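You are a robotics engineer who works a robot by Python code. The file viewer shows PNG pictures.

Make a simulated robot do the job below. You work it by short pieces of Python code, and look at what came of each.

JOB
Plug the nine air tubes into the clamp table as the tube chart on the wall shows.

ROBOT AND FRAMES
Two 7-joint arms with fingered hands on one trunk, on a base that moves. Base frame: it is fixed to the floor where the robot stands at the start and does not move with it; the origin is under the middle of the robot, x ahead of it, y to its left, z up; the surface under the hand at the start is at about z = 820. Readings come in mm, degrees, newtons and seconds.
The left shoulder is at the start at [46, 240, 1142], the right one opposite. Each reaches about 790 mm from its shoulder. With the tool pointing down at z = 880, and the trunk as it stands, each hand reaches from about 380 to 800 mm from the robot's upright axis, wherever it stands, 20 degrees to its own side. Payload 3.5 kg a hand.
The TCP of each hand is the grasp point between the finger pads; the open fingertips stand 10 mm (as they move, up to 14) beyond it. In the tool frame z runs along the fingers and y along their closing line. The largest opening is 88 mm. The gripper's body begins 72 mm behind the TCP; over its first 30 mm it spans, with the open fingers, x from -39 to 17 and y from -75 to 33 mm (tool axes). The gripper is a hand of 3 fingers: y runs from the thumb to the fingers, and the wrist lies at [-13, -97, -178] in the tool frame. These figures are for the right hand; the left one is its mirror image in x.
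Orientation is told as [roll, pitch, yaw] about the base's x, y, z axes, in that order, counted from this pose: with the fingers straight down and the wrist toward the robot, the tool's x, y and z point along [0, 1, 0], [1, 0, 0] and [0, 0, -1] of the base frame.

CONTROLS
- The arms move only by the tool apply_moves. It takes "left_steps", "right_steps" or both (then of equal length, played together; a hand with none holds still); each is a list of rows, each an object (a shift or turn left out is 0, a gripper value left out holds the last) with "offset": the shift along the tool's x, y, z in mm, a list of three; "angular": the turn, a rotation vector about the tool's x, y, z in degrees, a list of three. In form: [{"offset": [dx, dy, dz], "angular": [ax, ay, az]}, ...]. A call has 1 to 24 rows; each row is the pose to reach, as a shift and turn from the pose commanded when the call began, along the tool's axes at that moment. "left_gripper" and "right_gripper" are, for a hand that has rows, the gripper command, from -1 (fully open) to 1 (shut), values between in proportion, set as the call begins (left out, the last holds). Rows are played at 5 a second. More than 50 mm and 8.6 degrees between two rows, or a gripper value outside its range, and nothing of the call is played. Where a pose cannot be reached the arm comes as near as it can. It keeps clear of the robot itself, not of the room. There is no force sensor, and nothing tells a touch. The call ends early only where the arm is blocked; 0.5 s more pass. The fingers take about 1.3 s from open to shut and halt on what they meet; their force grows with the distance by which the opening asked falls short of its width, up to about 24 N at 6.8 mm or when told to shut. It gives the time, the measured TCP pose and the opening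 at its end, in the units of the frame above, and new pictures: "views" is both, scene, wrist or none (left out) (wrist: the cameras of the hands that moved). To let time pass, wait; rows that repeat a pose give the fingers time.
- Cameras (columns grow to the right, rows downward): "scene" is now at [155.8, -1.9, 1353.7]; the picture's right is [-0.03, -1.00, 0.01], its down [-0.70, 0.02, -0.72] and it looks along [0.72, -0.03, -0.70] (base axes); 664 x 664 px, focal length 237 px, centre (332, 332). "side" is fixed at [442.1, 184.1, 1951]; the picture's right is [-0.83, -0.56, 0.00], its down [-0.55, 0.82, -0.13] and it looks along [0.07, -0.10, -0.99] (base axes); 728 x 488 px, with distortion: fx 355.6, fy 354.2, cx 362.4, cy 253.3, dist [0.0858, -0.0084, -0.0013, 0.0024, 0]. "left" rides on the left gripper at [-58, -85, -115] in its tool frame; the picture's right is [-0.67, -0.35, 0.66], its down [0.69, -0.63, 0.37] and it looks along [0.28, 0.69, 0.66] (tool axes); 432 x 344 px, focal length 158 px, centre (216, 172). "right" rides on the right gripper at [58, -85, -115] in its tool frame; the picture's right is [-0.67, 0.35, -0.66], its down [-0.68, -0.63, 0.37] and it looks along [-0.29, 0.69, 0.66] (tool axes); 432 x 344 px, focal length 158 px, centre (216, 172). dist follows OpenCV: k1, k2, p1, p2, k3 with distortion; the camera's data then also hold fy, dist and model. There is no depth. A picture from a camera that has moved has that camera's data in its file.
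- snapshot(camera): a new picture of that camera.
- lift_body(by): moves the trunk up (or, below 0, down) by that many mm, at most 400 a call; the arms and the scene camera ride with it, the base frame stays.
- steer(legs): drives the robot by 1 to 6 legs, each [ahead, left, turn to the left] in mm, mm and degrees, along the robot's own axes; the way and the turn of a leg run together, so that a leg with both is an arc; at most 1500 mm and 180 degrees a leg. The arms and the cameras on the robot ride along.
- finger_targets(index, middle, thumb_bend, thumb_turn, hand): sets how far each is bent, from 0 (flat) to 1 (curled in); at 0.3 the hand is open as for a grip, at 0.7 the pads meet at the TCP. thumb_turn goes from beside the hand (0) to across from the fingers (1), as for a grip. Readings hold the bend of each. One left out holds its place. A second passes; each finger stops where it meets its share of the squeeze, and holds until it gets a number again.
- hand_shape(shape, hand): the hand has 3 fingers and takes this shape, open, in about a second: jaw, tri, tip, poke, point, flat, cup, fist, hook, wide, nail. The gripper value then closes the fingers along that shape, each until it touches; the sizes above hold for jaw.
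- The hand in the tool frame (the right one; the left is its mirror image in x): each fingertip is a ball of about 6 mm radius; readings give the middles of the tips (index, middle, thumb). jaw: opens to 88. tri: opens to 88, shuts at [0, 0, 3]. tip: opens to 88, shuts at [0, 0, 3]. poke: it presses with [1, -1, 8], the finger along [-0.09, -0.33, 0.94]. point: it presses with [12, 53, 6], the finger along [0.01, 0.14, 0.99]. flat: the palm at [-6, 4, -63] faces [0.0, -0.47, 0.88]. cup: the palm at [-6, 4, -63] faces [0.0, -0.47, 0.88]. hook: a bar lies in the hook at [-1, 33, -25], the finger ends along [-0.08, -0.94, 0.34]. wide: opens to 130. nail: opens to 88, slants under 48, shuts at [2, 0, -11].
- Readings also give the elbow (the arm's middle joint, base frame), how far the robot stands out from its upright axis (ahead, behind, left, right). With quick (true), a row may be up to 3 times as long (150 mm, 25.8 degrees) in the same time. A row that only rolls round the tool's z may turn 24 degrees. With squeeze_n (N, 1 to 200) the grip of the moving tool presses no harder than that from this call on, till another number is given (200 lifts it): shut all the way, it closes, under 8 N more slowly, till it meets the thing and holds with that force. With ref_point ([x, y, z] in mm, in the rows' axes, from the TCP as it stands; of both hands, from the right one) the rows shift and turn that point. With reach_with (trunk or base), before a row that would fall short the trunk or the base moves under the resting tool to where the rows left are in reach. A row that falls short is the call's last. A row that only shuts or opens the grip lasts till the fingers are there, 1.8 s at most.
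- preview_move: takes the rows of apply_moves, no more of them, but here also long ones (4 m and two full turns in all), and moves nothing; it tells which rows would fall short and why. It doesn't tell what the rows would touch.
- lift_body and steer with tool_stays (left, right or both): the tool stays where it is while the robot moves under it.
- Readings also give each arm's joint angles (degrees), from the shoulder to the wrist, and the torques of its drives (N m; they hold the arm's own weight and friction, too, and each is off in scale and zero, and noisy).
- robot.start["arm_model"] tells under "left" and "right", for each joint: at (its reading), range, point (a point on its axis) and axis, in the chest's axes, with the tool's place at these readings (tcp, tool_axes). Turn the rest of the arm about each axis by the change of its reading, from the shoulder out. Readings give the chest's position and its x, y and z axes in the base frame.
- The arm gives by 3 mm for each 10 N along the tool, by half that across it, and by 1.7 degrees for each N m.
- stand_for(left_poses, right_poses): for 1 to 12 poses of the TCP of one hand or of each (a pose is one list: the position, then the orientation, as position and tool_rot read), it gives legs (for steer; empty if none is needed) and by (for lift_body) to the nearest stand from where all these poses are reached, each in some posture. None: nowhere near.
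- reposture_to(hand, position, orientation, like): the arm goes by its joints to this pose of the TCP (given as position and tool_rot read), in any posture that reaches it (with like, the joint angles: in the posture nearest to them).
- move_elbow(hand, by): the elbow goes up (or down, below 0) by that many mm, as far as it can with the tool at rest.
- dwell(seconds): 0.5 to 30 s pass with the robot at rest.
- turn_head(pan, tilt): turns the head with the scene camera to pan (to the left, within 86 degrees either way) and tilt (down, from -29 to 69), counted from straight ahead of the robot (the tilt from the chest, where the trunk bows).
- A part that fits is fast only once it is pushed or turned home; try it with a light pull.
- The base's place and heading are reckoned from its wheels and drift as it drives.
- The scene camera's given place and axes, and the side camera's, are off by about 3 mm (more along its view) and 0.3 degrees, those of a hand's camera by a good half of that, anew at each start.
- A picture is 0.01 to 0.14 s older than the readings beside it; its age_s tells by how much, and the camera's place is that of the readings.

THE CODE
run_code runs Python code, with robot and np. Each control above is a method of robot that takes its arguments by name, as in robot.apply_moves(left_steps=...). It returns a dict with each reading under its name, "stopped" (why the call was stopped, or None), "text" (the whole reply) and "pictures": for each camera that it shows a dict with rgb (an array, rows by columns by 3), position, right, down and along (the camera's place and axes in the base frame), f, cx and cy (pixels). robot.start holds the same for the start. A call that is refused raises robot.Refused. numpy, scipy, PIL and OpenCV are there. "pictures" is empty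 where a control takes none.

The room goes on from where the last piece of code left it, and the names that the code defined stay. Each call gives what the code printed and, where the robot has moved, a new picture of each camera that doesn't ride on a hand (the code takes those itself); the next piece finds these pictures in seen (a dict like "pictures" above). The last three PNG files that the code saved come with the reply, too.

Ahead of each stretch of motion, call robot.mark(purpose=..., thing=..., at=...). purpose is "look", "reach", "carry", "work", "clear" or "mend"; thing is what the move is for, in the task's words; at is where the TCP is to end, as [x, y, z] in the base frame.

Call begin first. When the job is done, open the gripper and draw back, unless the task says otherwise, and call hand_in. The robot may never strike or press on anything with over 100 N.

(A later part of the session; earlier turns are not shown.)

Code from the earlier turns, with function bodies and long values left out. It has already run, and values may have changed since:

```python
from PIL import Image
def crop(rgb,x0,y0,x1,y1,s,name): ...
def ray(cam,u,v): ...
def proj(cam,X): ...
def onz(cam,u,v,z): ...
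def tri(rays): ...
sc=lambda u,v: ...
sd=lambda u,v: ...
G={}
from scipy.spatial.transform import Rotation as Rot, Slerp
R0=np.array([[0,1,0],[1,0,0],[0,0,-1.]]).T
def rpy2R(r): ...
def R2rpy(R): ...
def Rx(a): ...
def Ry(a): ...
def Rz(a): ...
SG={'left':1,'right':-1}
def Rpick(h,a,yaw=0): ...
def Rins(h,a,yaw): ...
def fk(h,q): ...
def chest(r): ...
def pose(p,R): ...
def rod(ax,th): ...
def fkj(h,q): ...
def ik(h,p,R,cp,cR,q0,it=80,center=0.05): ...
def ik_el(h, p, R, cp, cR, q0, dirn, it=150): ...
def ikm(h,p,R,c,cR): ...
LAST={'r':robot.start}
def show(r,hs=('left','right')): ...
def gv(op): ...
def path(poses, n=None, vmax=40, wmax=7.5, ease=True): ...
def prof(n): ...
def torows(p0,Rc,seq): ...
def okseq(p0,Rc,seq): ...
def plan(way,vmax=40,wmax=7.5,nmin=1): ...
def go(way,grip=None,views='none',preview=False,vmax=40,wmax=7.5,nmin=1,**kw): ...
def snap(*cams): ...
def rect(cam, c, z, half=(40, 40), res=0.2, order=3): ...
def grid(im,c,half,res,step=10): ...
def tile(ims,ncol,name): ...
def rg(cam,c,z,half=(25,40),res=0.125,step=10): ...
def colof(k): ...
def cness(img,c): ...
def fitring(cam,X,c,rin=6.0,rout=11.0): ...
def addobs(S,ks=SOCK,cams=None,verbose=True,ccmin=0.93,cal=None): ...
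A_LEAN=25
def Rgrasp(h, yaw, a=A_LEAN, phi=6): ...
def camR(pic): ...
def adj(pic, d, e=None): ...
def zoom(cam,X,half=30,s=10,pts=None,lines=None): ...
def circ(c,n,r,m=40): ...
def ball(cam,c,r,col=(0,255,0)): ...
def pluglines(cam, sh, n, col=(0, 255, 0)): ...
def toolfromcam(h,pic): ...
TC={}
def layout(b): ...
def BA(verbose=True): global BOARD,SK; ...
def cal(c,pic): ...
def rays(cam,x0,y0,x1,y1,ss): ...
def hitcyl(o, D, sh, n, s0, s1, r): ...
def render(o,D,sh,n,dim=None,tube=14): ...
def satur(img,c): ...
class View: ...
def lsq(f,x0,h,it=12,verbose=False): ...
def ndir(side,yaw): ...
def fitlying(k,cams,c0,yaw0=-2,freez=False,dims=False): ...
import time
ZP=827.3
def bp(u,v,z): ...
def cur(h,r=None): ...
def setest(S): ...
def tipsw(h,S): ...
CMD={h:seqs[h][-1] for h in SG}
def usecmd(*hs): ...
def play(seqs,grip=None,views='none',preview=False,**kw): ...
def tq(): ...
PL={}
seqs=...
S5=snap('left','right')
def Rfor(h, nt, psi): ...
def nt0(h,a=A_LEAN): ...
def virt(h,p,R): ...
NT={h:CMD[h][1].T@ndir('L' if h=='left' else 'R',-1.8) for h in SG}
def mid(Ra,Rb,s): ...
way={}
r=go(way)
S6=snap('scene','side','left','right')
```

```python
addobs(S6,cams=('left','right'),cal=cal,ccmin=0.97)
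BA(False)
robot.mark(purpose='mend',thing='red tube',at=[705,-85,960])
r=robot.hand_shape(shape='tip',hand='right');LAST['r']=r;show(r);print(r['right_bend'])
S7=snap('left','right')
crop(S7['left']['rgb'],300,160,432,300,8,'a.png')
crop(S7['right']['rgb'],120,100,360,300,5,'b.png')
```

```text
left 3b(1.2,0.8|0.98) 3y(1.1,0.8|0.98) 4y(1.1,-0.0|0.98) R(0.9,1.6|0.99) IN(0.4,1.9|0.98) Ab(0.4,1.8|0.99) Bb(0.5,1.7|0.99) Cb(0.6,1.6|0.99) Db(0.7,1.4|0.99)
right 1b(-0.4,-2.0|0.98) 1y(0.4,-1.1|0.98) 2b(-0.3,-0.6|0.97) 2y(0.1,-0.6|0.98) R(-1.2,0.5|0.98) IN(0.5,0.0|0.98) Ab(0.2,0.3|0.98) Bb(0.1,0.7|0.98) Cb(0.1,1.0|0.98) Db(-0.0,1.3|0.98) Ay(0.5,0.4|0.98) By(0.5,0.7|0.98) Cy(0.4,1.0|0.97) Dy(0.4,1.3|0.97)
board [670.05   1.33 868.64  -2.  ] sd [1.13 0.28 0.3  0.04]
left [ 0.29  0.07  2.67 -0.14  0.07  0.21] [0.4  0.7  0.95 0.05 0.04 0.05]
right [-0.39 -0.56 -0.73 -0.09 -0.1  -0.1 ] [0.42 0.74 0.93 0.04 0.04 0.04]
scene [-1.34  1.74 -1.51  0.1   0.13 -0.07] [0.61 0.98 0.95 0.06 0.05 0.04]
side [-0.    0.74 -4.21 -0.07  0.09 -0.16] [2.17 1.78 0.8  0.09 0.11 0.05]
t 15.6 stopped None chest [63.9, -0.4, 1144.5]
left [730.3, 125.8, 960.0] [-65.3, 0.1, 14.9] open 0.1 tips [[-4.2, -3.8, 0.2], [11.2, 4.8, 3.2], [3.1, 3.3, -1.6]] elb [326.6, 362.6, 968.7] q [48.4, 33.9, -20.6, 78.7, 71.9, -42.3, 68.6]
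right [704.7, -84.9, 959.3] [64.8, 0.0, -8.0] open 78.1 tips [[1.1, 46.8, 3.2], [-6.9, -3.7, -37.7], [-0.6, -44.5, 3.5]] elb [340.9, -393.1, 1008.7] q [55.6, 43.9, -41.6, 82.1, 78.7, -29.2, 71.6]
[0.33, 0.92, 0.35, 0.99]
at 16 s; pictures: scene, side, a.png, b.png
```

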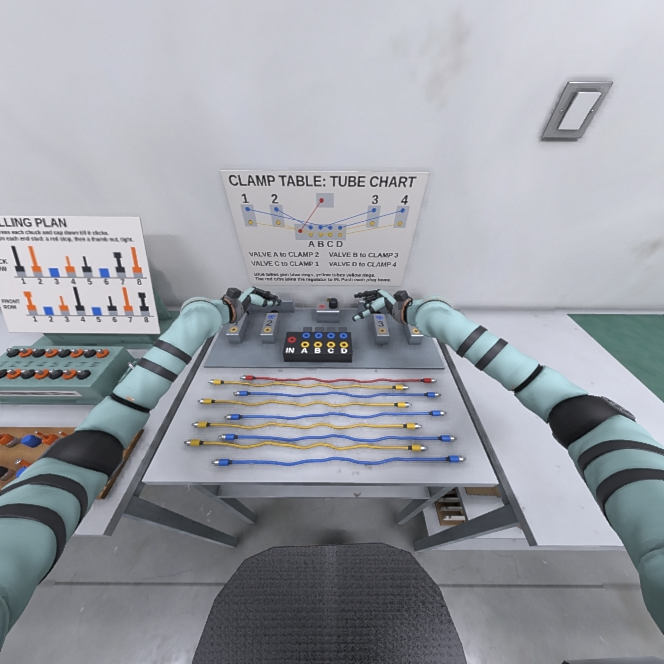

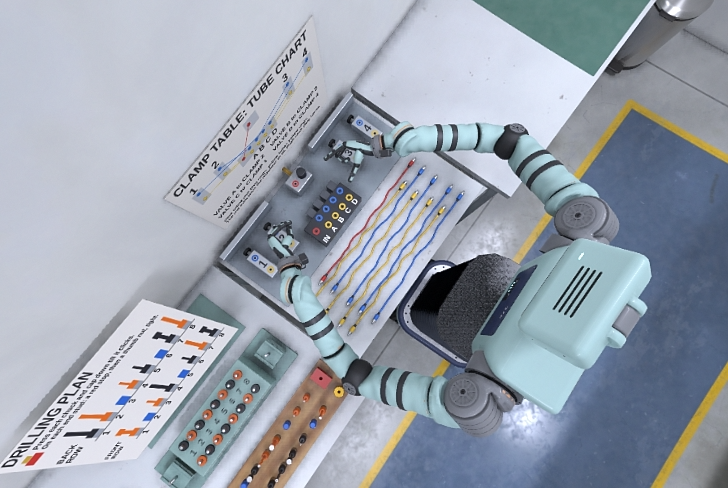

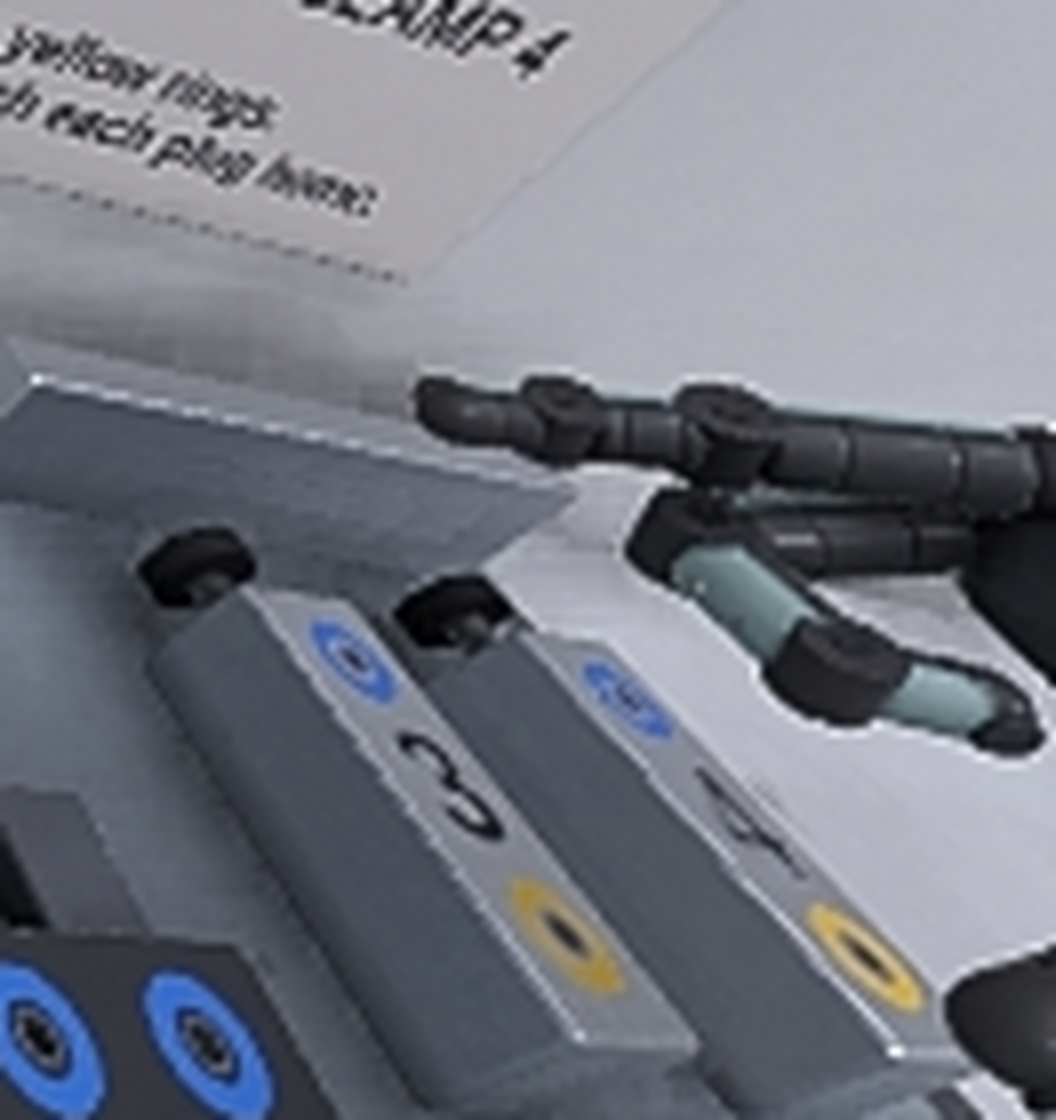

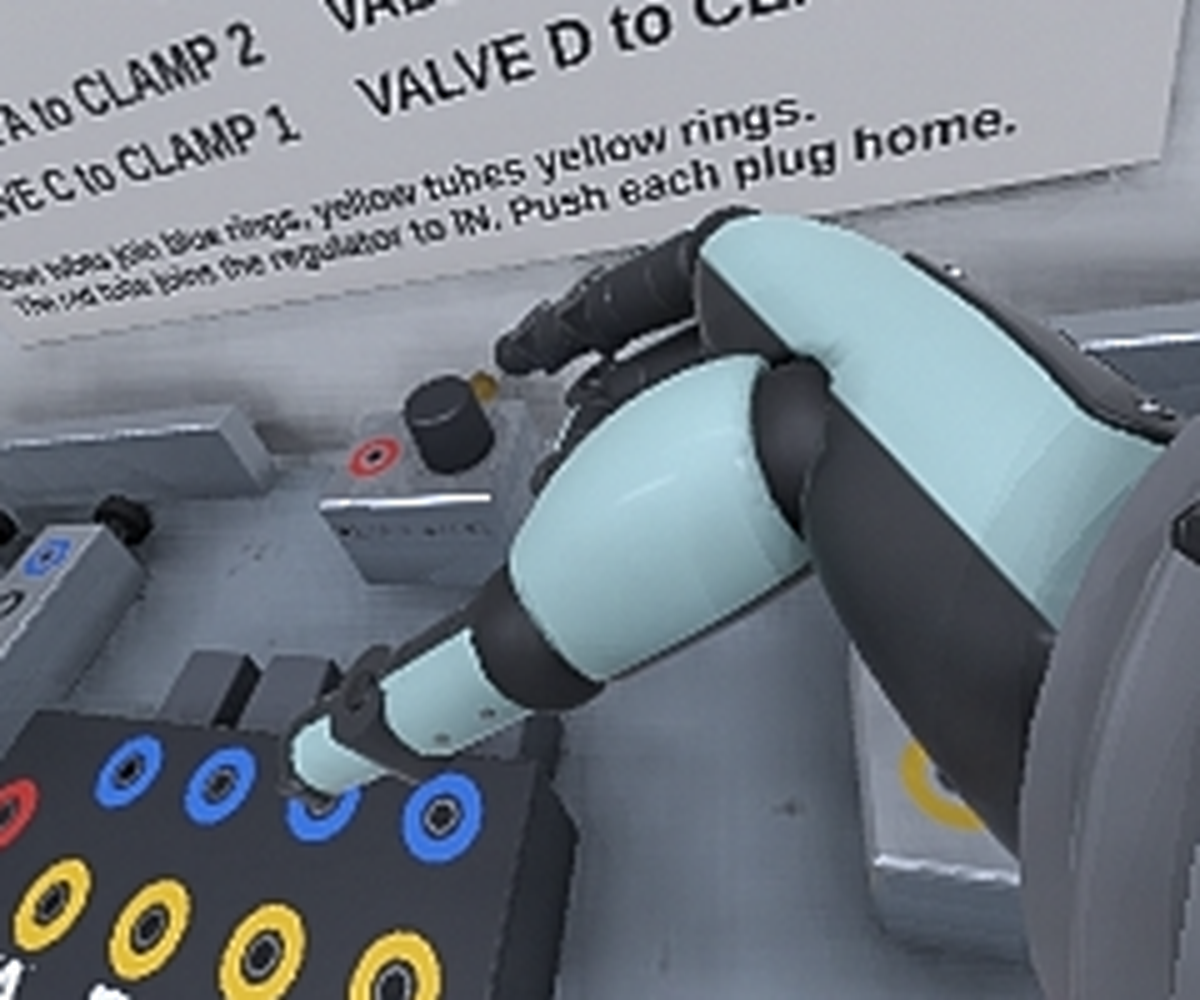

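```python
r=robot.hand_shape(shape='tip',hand='left');LAST['r']=r;show(r,('left',))
S8=snap('scene','side')
addobs(S8,cams=('scene',),cal=cal,ccmin=0.97,verbose=False);BA(False)
LY={}
t0=time.time()
G2=dict(G);G2['rL']=np.array([577,198,ZP]);G2['rR']=np.array([563,-270,ZP])
with np.printoptions(precision=2):
  for k in ['rL','rR']+[c+str(i)+s for i in (1,2,3,4) for c in 'yb' for s in 'LR']:
    c0=G2[k]+([0,0,0] if k[0]=='r' else [-2,0,0]);c0[2]=ZP
    c,yaw,x,s,cc=fitlying(k,[cal('scene',S8['scene']),cal('side',S8['side'])],c0);LY[k]=(c,yaw);print(k,c,round(yaw,1),cc)
print(time.time()-t0)
Image.fromarray(rg(cal('side',S8['side']),[480,240],ZP,half=(140,90),res=0.25,step=20)).save('a.png')
Image.fromarray(rg(cal('side',S8['side']),[470,-230],ZP,half=(140,90),res=0.25,step=20)).save('b.png')
```

```text
t 16.6 stopped None chest [63.8, -0.4, 1144.5]
left [730.2, 125.8, 960.0] [-65.3, 0.1, 14.9] open 79.4 tips [[0.2, 45.7, 3.1], [8.5, -3.6, -36.9], [1.2, -45.2, 1.8]] elb [326.6, 362.6, 968.7] q [48.4, 33.9, -20.6, 78.7, 71.9, -42.3, 68.7]
board [670.06   1.33 868.63  -2.  ] sd [1.13 0.28 0.3  0.04]
left [ 0.29  0.06  2.67 -0.14  0.07  0.21] [0.4  0.7  0.95 0.05 0.04 0.05]
right [-0.38 -0.57 -0.72 -0.09 -0.1  -0.1 ] [0.42 0.74 0.93 0.04 0.04 0.04]
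scene [-1.51  1.82 -1.53  0.11  0.14 -0.07] [0.58 0.94 0.94 0.05 0.04 0.04]
side [-0.    0.73 -4.21 -0.07  0.09 -0.16] [2.17 1.78 0.8  0.09 0.11 0.05]
rL [575.18 200.94 827.3 ] -2.5 [np.float64(0.966), np.float64(0.968)]
rR [ 554.5  -266.88  827.3 ] -3.3 [np.float64(0.971), np.float64(0.975)]
y1L [563.71 280.28 827.3 ] -2.7 [np.float64(0.962), np.float64(0.049)]
y1R [ 535.49 -187.33  827.3 ] -2.5 [np.float64(0.958), np.float64(0.943)]
b1L [528.73 205.67 827.3 ] -2.0 [np.float64(0.96), np.float64(0.94)]
b1R [ 512.08 -261.97  827.3 ] -1.7 [np.float64(0.963), np.float64(0.939)]
y2L [508.25 284.01 827.3 ] -0.9 [np.float64(0.915), np.float64(0.746)]
y2R [ 486.8  -180.97  827.3 ] -3.1 [np.float64(0.963), np.float64(0.946)]
b2L [466.67 210.22 827.3 ] 0.4 [np.float64(0.966), np.float64(0.949)]
b2R [ 462.7  -257.47  827.3 ] -0.7 [np.float64(0.963), np.float64(0.929)]
y3L [450.27 278.11 827.3 ] -0.8 [np.float64(0.961), np.float64(0.952)]
y3R [ 433.79 -189.42  827.3 ] -2.1 [np.float64(0.966), np.float64(0.94)]
b3L [420.85 209.18 827.3 ] -1.7 [np.float64(0.892), np.float64(0.87)]
b3R [ 404.26 -258.26  827.3 ] -2.6 [np.float64(0.96), np.float64(0.948)]
y4L [410.66 279.38 827.3 ] -2.9 [np.float64(0.966), np.float64(0.956)]
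y4R [ 386.68 -188.06  827.3 ] -2.6 [np.float64(0.969), np.float64(0.938)]
b4L [369.91 207.71 827.3 ] -0.5 [np.float64(0.967), np.float64(0.952)]
b4R [ 362.54 -259.81  827.3 ] -0.7 [np.float64(0.968), np.float64(0.953)]
26.555619955062866
at 17 s; pictures: scene, side, a.png, b.png
```

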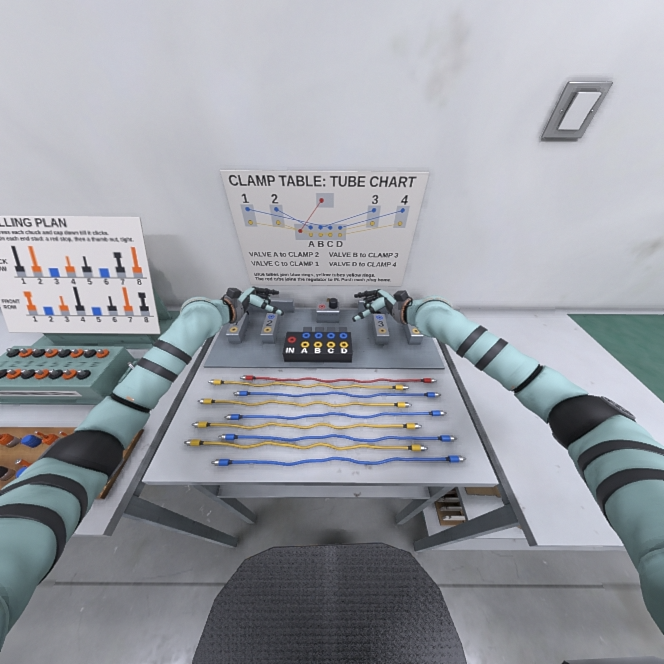

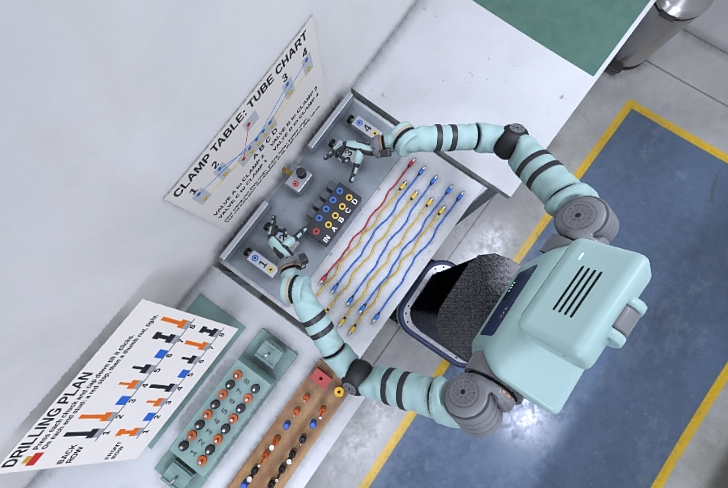

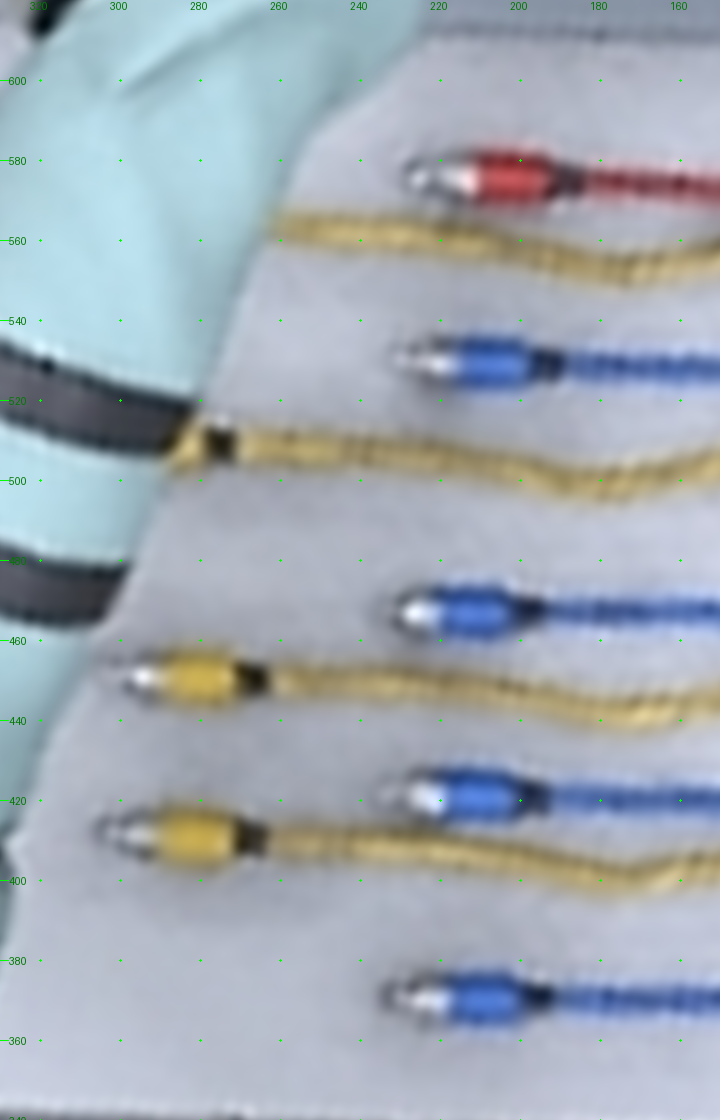

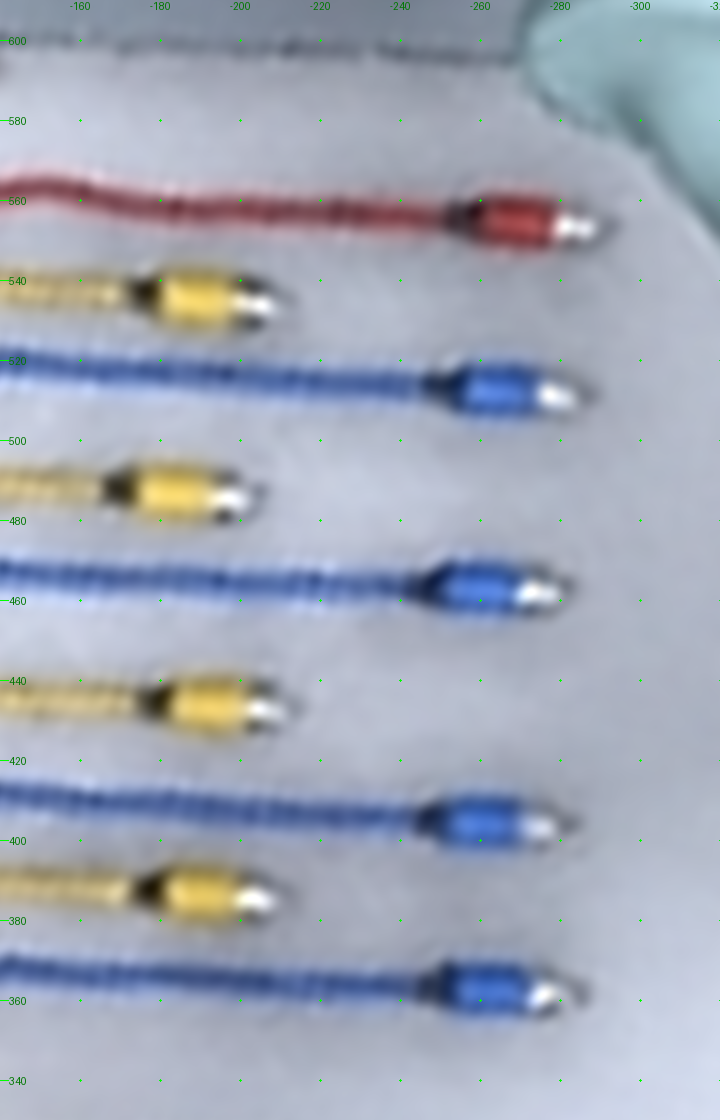

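```python
A_LEAN=40
def Rgrasp(h,yaw,a=None,phi=0): return Rz(yaw)@Ry(-phi)@Rx(SG[h]*(a or A_LEAN))@R0
c,cR=chest(LAST['r'])
for k in ('y3L','b3L','y4L','b4L','y3R','b3R','y4R','b4R'):
    h='left' if k[-1]=='L' else 'right'
    q,e,pts=ikm(h,LY[k][0]+[0,0,3],Rgrasp(h,-2),c,cR);print(k,round(e,1),q,pts[3])
PP=np.array([0,0,3.])
def tcpfor(X,R,pt=PP): return np.array(X,float)-R@pt
setest(S7)
way={}
for h,k,dx in (('left','rL',4),('right','rR',0)):
    c,yaw=LY[k];R=Rgrasp(h,yaw);p=tcpfor(c+[dx,0,24],R);p0,Rc=cur(h)
    way[h]=[(p+[15,-SG[h]*15,60],mid(Rc,R,.8)),(p,R)]
print(go(way,preview=True)['text'])
robot.mark(purpose='mend',thing='red tube',at=[float(x) for x in way['right'][-1][0]])
r=go(way,grip={'left':gv(22),'right':gv(22)}); show(r);tq()
S9=snap('left','right')
for h in SG: print(h,toolfromcam(h,S9[h])[0]-CMD[h][0],tipsw(h,S9))
ims=[]
for h,k in (('left','rL'),('right','rR')):
    cam=cal(h,S9[h]); c,yaw,x,s,cc=fitlying(k,[cam],*LY[k]);n=ndir(k[-1],yaw);PL[h]=(c,yaw);print(c,yaw,cc)
    ims.append(zoom(cam,c+[0,0,10],40,8,lines=pluglines(cam,c+17.5*n,n)+[ball(cam,t,6) for t in tipsw(h,S9)[[0,2]]]))
tile(ims,2,'a.png')
```

```text
y3L 0.0 [   5.8    9.3  -17.   129.4    1.6 -112.9   30.7] [117.2 278.7 840.2]
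b3L 0.0 [   2.3   -0.8  -28.2  129.3  -12.2 -114.7   32.1] [ 94.6 221.5 838. ]
y4L 0.0 [  -1.6    8.8  -19.2  136.    -1.9 -111.6   29.3] [ 75.6 276.2 840.9]
b4L 0.0 [  -7.7   -0.5  -34.4  136.3  -18.9 -112.4   31.5] [ 40.3 220.7 844.3]
y3R 0.0 [   6.2   -5.6  -28.6  123.2  -15.7 -117.7   36.5] [ 114.3 -197.   840.5]
b3R 0.0 [  -1.5    2.3  -22.6  134.1   -9.7 -113.8   31.1] [  75.6 -242.5  838.3]
y4R 0.0 [  -3.1   -5.9  -34.5  129.9  -21.8 -116.    35.5] [  65.2 -194.6  843.1]
b4R 0.0 [  -9.8    3.2  -26.7  140.1  -13.9 -111.7   30.9] [  30.2 -245.3  845.6]
every row is in reach
left fingertips at the last pose, as now bent (base frame): [[626.0, 198.0, 851.0], [575.0, 179.0, 889.0], [531.0, 202.0, 852.0]]
right fingertips at the last pose, as now bent (base frame): [[602.0, -268.0, 851.0], [551.0, -246.0, 888.0], [503.0, -263.0, 853.0]]
t 20.4 stopped None chest [63.4, 0.6, 1143.1]
left [579.1, 199.5, 853.7] [40.0, -0.1, -2.4] open 23.5 tips [[-0.3, 17.1, 3.5], [7.1, -3.4, -38.8], [0.3, -17.9, 1.9]] elb [359.9, 362.4, 1014.9] q [61.2, 39.4, -63.7, 103.2, 62.2, -133.4, 97.5]
right [553.5, -265.5, 853.8] [-39.9, -0.1, -3.0] open 23.4 tips [[0.6, 17.3, 2.9], [-6.4, -3.2, -39.1], [0.3, -16.9, 2.1]] elb [355.0, -411.7, 1077.7] q [69.0, 53.8, -78.0, 111.2, 70.3, -127.4, 109.0]
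torques {'left': [9.71, 3.22, 4.68, 3.05, -0.52, -0.42, -0.17], 'right': [12.48, 4.0, 5.51, 1.63, -0.4, -0.24, -0.01]}
left [ 0.3 -0.6  0.2] [[596.6 199.8 850.9]
 [575.2 179.  888. ]
 [561.6 200.6 852.5]]
right [-1.3 -0.5  0.4] [[ 570.5 -267.7  851.5]
 [ 551.1 -245.1  888.1]
 [ 536.4 -265.7  852.2]]
[575.2 199.4 827.3] -2.7799042952187145 [np.float64(0.979)]
[ 553.9 -267.8  827.3] -2.771590950478263 [np.float64(0.985)]
at 20 s; pictures: scene, side, a.png
```

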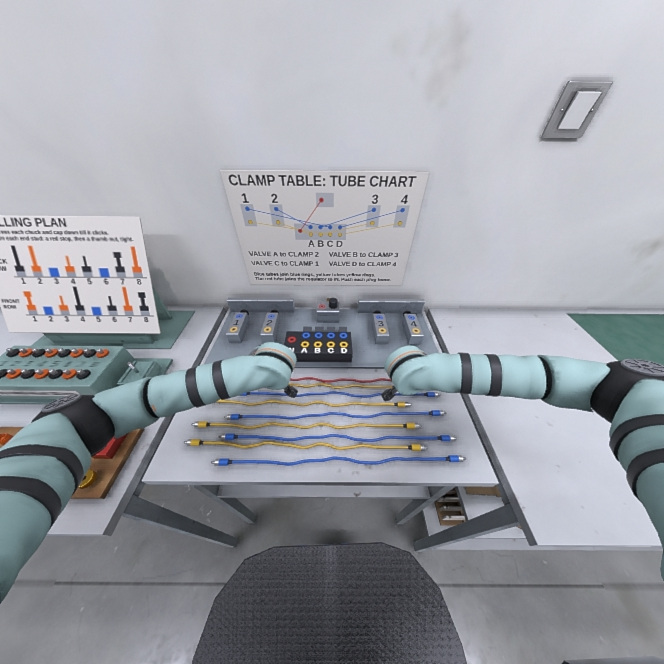

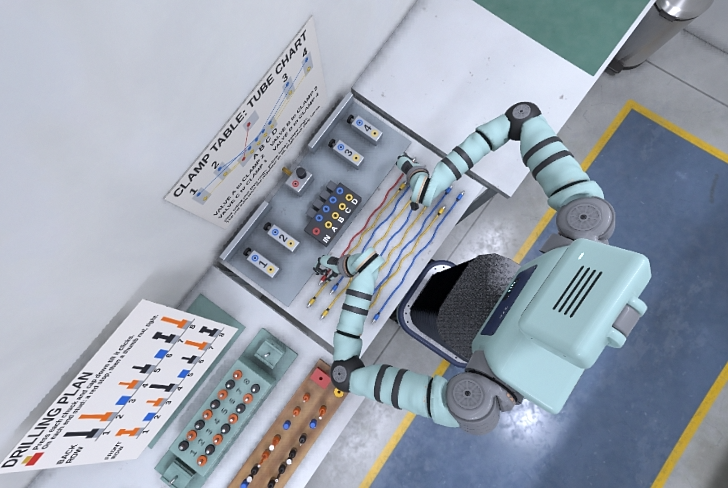

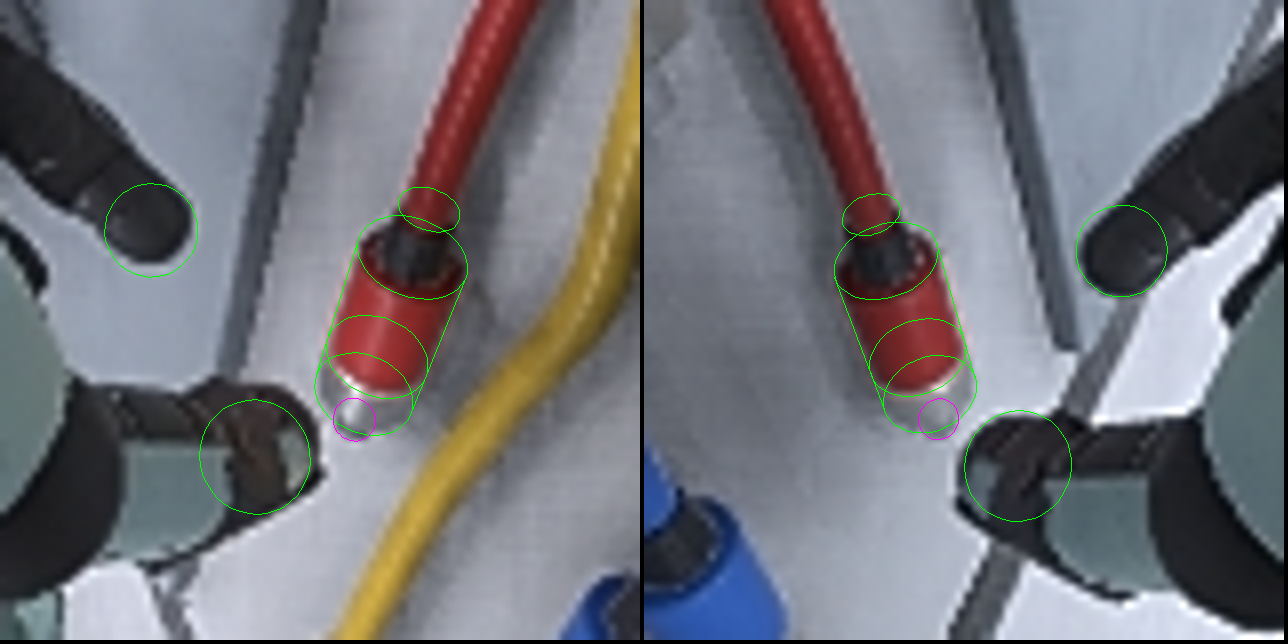

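```python
setest(S9)
seqs={}
for h,dxs in (('left',[4.3,4.6,6,8.5]),('right',[0,0,0,0])):
    c,yaw=PL[h];R=Rgrasp(h,yaw);n=ndir(h[0].upper(),yaw);X=c-1.0*n
    seqs[h]=[(tcpfor([X[0]+dx,X[1],z],R),R) for dx,z in zip(dxs,[842,834,830,826.4])]
robot.mark(purpose='reach',thing='red tube',at=[float(x) for x in seqs['right'][-1][0]])
r=play(seqs); show(r);tq()
S10=snap('left','right')
ims=[]
for h,k,dx in (('left','rL',3),('right','rR',0)):
    print(h,toolfromcam(h,S10[h])[0]-CMD[h][0],tipsw(h,S10))
    cam=cal(h,S10[h]); c,yaw,x,s,cc=fitlying(k,[cam],PL[h][0]+[dx,0,0],PL[h][1]);n=ndir(k[-1],yaw);print(c,yaw,cc)
    ims.append(zoom(cam,c,40,8,lines=pluglines(cam,c+17.5*n,n)+[ball(cam,t,6) for t in tipsw(h,S10)[[0,2]]]))
tile(ims,2,'a.png')
```

```text
t 21.6 stopped None chest [62.9, 0.7, 1143.2]
left [583.2, 196.1, 828.6] [40.1, 0.0, -2.8] open 23.6 tips [[-0.3, 17.1, 3.5], [7.1, -3.4, -38.8], [0.9, -17.7, 2.2]] elb [359.0, 356.8, 1011.0] q [60.7, 38.1, -66.3, 99.4, 57.2, -127.3, 95.1]
right [554.3, -264.2, 829.8] [-39.8, 0.4, -3.0] open 23.1 tips [[0.6, 17.3, 2.9], [-6.4, -3.2, -39.1], [0.3, -16.9, 2.1]] elb [356.0, -405.6, 1063.9] q [67.1, 51.9, -79.2, 108.2, 66.3, -124.2, 107.7]
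torques {'left': [9.21, 3.8, 3.99, 2.75, -0.37, -0.12, -0.18], 'right': [9.89, 3.63, 4.62, 1.33, -0.02, 0.2, 0.04]}
left [-0.1  0.4  1. ] [[600.6 198.1 826.8]
 [579.1 177.5 863.9]
 [565.9 199.9 828.6]]
[579.9 199.6 827.3] -8.18559456996608 [np.float64(0.841)]
right [0.1 0.4 0.9] [[ 571.3 -266.8  826.9]
 [ 552.1 -244.1  863.6]
 [ 537.2 -264.7  827.8]]
[ 554.7 -267.2  827.3] -0.730573465971583 [np.float64(0.954)]
at 22 s; pictures: scene, side, a.png
```

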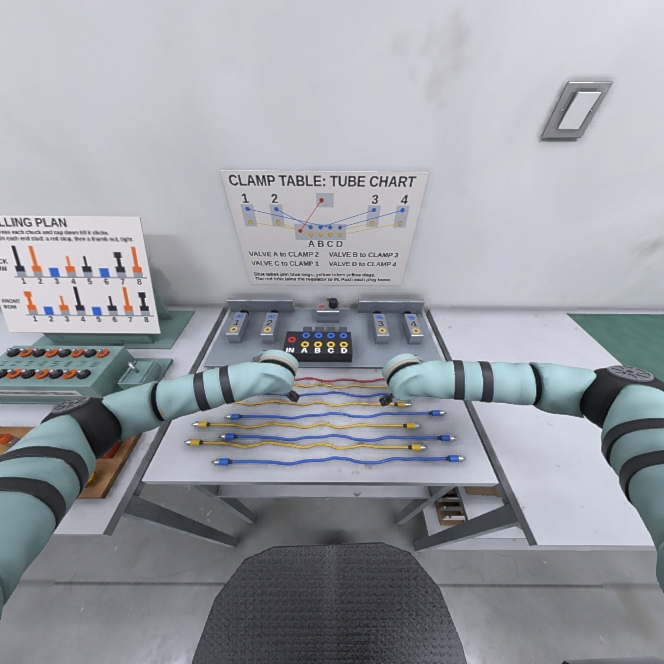

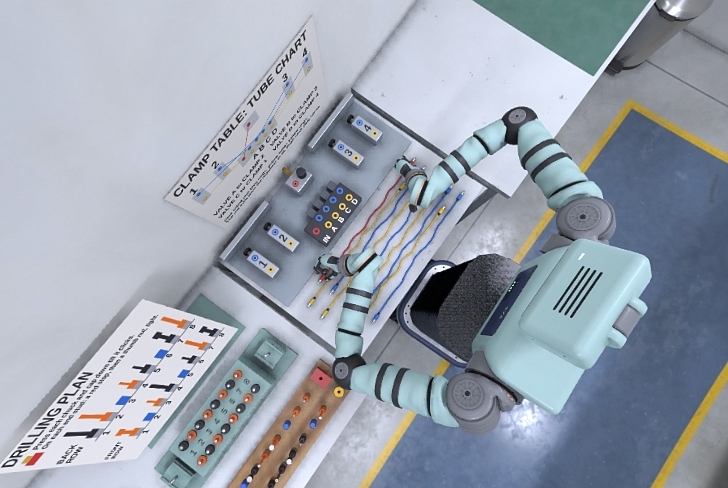

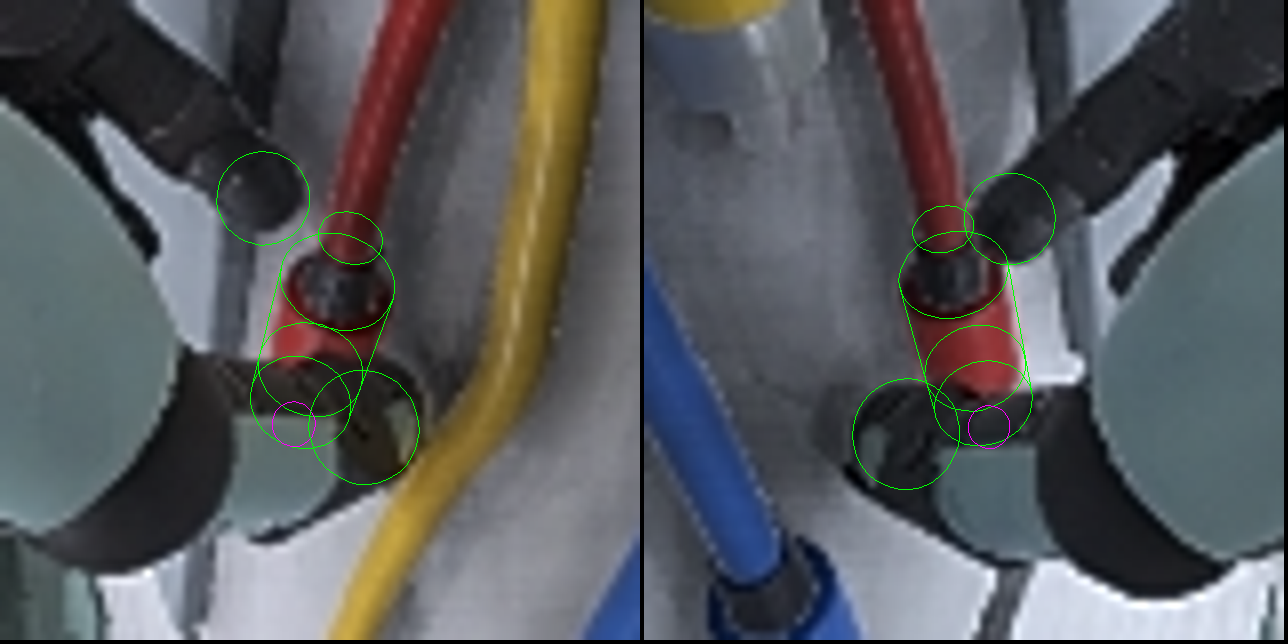

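```python
usecmd('left','right')
r=play({h:[CMD[h]] for h in SG},grip={'left':1,'right':1},squeeze_n=12); show(r);tq()
S11=snap('left','right')
im1=[zoom(cal(h,S11[h]),toolfromcam(h,S11[h])[0],40,8,lines=[ball(cal(h,S11[h]),t,6) for t in tipsw(h,S11)[[0,2]]]) for h in SG]
usecmd('left','right')
robot.mark(purpose='carry',thing='red tube',at=[float(x) for x in CMD['right'][0]+[0,3,28]])
r=play({h:[(CMD[h][0]+[0,-SG[h]*z/10,z],CMD[h][1]) for z in (6,16,28)] for h in SG}); show(r);tq()
S12=snap('left','right')
tile(im1+[zoom(cal(h,S12[h]),toolfromcam(h,S12[h])[0],40,8,lines=[ball(cal(h,S12[h]),t,6) for t in tipsw(h,S12)[[0,2]]]) for h in SG],2,'a.png')
```

```text
t 22.3 stopped None chest [62.3, -0.1, 1143.0]
left [583.1, 196.3, 828.7] [40.1, 0.0, -2.8] open 12.5 tips [[-0.4, 13.0, 3.6], [7.1, -3.4, -38.8], [1.2, -12.3, 3.2]] elb [359.0, 356.8, 1011.0] q [60.7, 38.1, -66.3, 99.4, 57.2, -127.3, 95.1]
right [555.3, -264.4, 829.7] [-40.0, 0.2, -3.1] open 12.6 tips [[0.1, 14.8, 3.7], [-6.4, -3.2, -39.1], [0.4, -12.4, 2.1]] elb [352.6, -407.7, 1063.8] q [67.1, 51.8, -79.2, 108.1, 66.2, -124.2, 107.6]
torques {'left': [9.25, 3.01, 4.02, 2.72, -0.26, 0.01, -0.18], 'right': [9.12, 3.16, 3.4, 1.8, 0.65, 0.51, 0.1]}
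t 23.5 stopped None chest [63.0, -0.5, 1143.0]
left [583.4, 194.1, 857.5] [40.1, 0.0, -2.9] open 11.4 tips [[-1.1, 11.5, 3.3], [7.8, -3.6, -46.7], [-0.5, -10.2, 2.0]] elb [364.7, 357.2, 1013.3] q [61.6, 38.6, -63.0, 102.3, 61.8, -133.0, 96.0]
right [552.9, -261.6, 856.0] [-39.9, 0.4, -3.1] open 7.2 tips [[0.6, 11.0, 3.6], [-7.0, -2.7, -45.7], [1.5, -8.9, 3.3]] elb [358.1, -409.4, 1081.0] q [70.1, 53.7, -78.4, 111.2, 71.8, -127.6, 109.2]
torques {'left': [9.91, 3.32, 4.78, 2.8, -0.52, -0.5, -0.16], 'right': [12.22, 3.72, 5.57, 1.27, -0.39, -0.39, 0.07]}
at 24 s; pictures: scene, side, a.png
```

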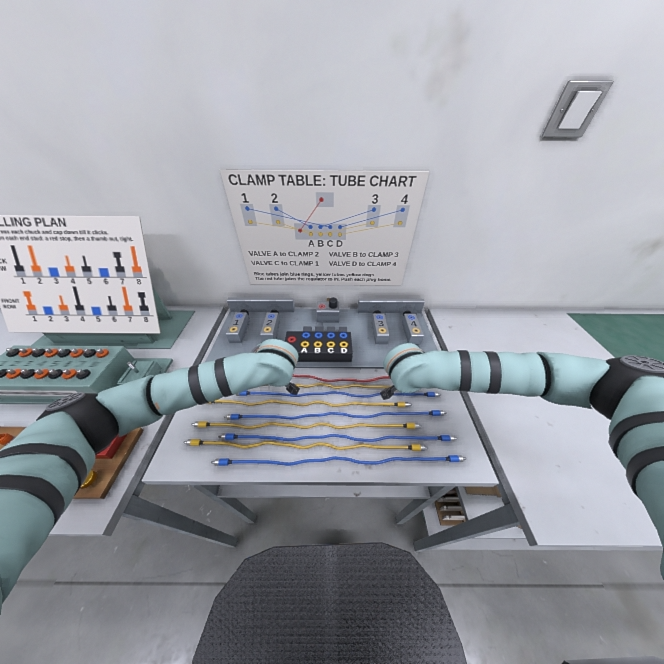

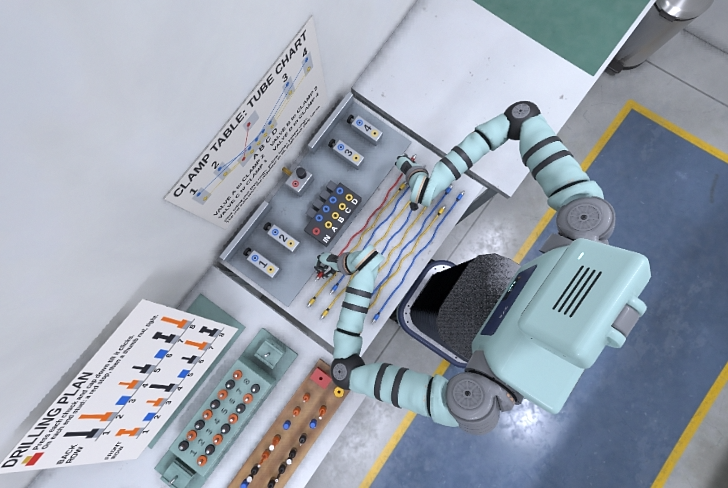

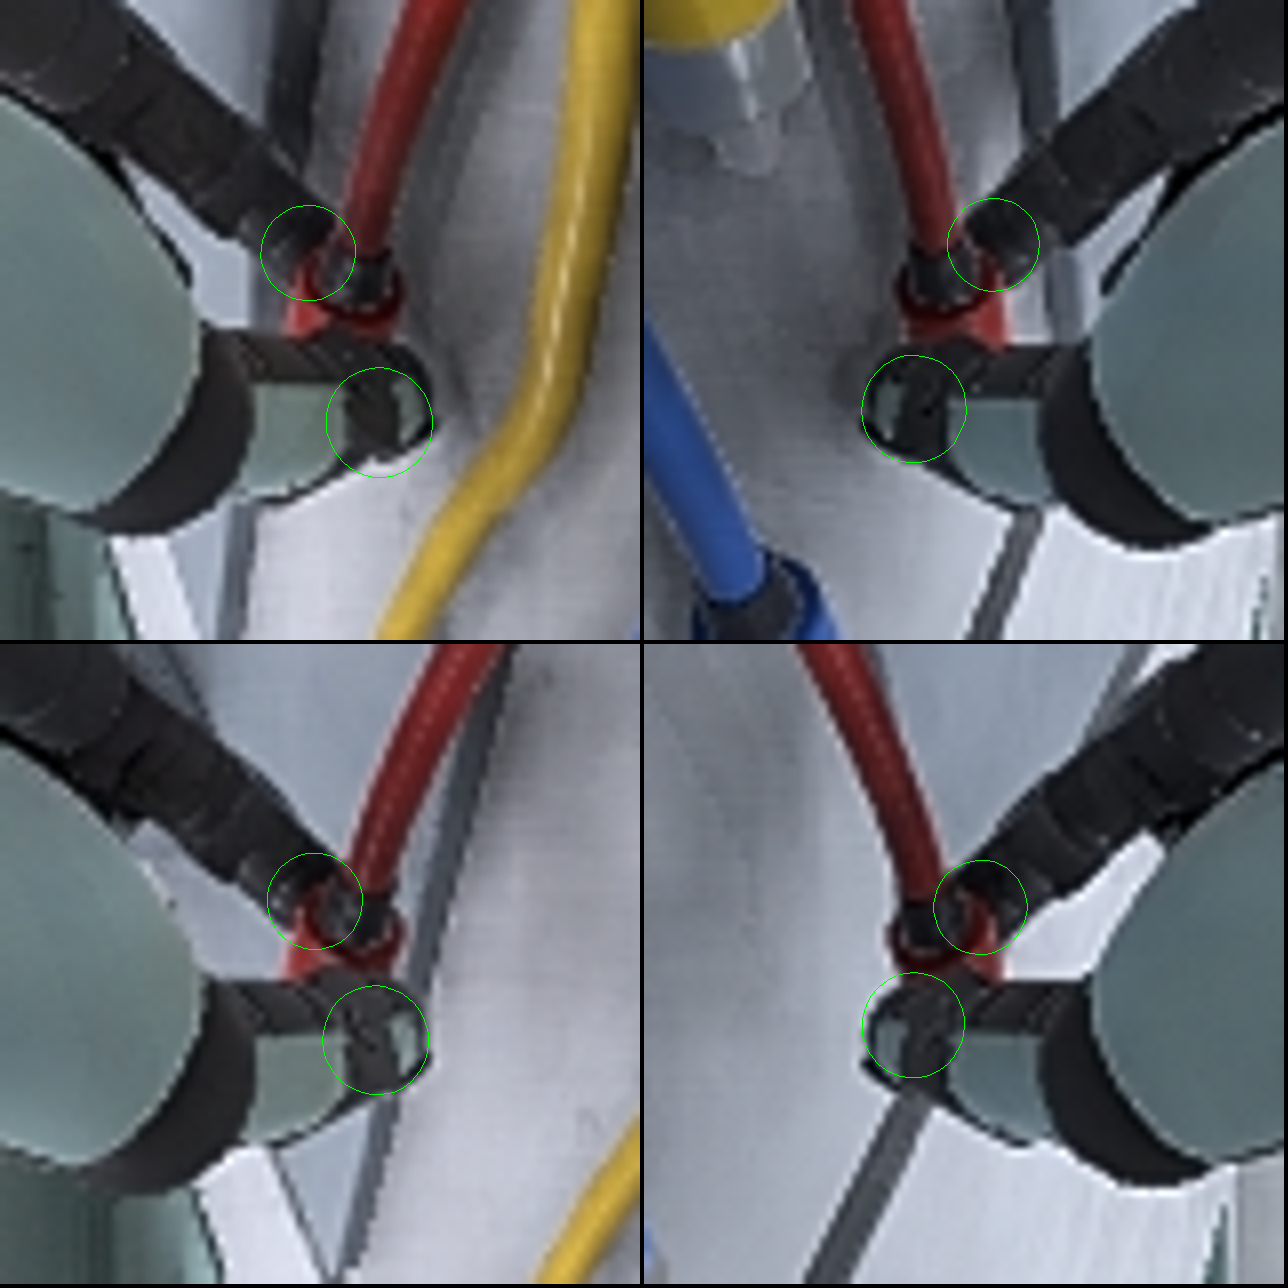

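```python
NT={h:nt0(h,40) for h in SG}
def crossview(pl,yl,pr,yr):
    Rl=Rfor('left',NT['left'],yl);Rr=Rfor('right',NT['right'],yr);pl=np.array(pl,float);pr=np.array(pr,float)
    print(pl,yl,pr,yr,'L sees',proj(virt('left',pl,Rl),pr-[0,0,20]),'R sees',proj(virt('right',pr,Rr),pl-[0,0,20]))
for a in [([730,115,950],15,[715,-65,950],8),([730,105,940],15,[725,-55,940],10),([740,100,940],20,[730,-60,940],15),([730,100,940],25,[730,-60,940],25)]: crossview(*a)
usecmd('left','right')
way={}
for h,p1,psi in (('left',[735,105,945],15),('right',[725,-55,945],12)):
    p0,R0_=CMD[h];R1=Rfor(h,NT[h],psi)
    way[h]=[(p0+[12,-SG[h]*22,45],mid(R0_,R1,.2)),(np.array(p1,float),R1)]
print(go(way,preview=True)['text'])
robot.mark(purpose='carry',thing='red tube',at=[735,105,945])
r=go(way); show(r);tq()
S13=snap('scene','side','left','right')
crop(S13['left']['rgb'],0,0,432,344,3,'a.png')
crop(S13['right']['rgb'],0,0,432,344,3,'b.png')
crop(S13['scene']['rgb'],200,220,460,400,5,'c.png')
for h in SG: print(h,toolfromcam(h,S13[h])[0]-CMD[h][0])
```

```text
[730. 115. 950.] 15 [715. -65. 950.] 8 L sees [[381.1 221.3]] R sees [[ 86.7 187.3]]
[730. 105. 940.] 15 [725. -55. 940.] 10 L sees [[358.6 214.1]] R sees [[ 89.1 197.6]]
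[740. 100. 940.] 20 [730. -60. 940.] 15 L sees [[371.3 229.4]] R sees [[ 83.2 203.2]]
[730. 100. 940.] 25 [730. -60. 940.] 25 L sees [[373.6 232.8]] R sees [[ 58.8 232.3]]
every row is in reach
left fingertips at the last pose, as now bent (base frame): [[746.0, 105.0, 944.0], [722.0, 143.0, 970.0], [726.0, 101.0, 944.0]]
right fingertips at the last pose, as now bent (base frame): [[737.0, -54.0, 942.0], [715.0, -94.0, 969.0], [717.0, -51.0, 942.0]]
t 27.1 stopped None chest [63.1, 0.7, 1144.8]
left [734.9, 104.2, 944.9] [-50.0, 0.2, 14.9] open 0.2 tips [[-2.5, 4.2, 3.5], [7.4, -2.2, -48.4], [1.4, -1.9, 1.3]] elb [350.0, 349.0, 992.1] q [55.4, 33.6, -27.8, 77.6, 62.4, -54.3, 79.9]
right [726.9, -54.6, 944.3] [49.8, 0.2, -12.1] open 0.2 tips [[1.1, 3.7, 3.7], [-7.5, -3.5, -43.6], [-1.2, -6.4, 3.8]] elb [370.6, -355.2, 1029.6] q [63.8, 37.8, -45.8, 78.0, 61.7, -45.6, 90.8]
torques {'left': [11.19, 4.8, 3.89, 4.49, -0.2, 0.5, -0.16], 'right': [14.36, 3.91, 5.84, 3.0, -0.07, 0.42, -0.03]}
left [-0.4 -0.2 -0.9]
right [1.4 1.  0.9]
at 27 s; pictures: scene, side, a.png, b.png, c.png
```

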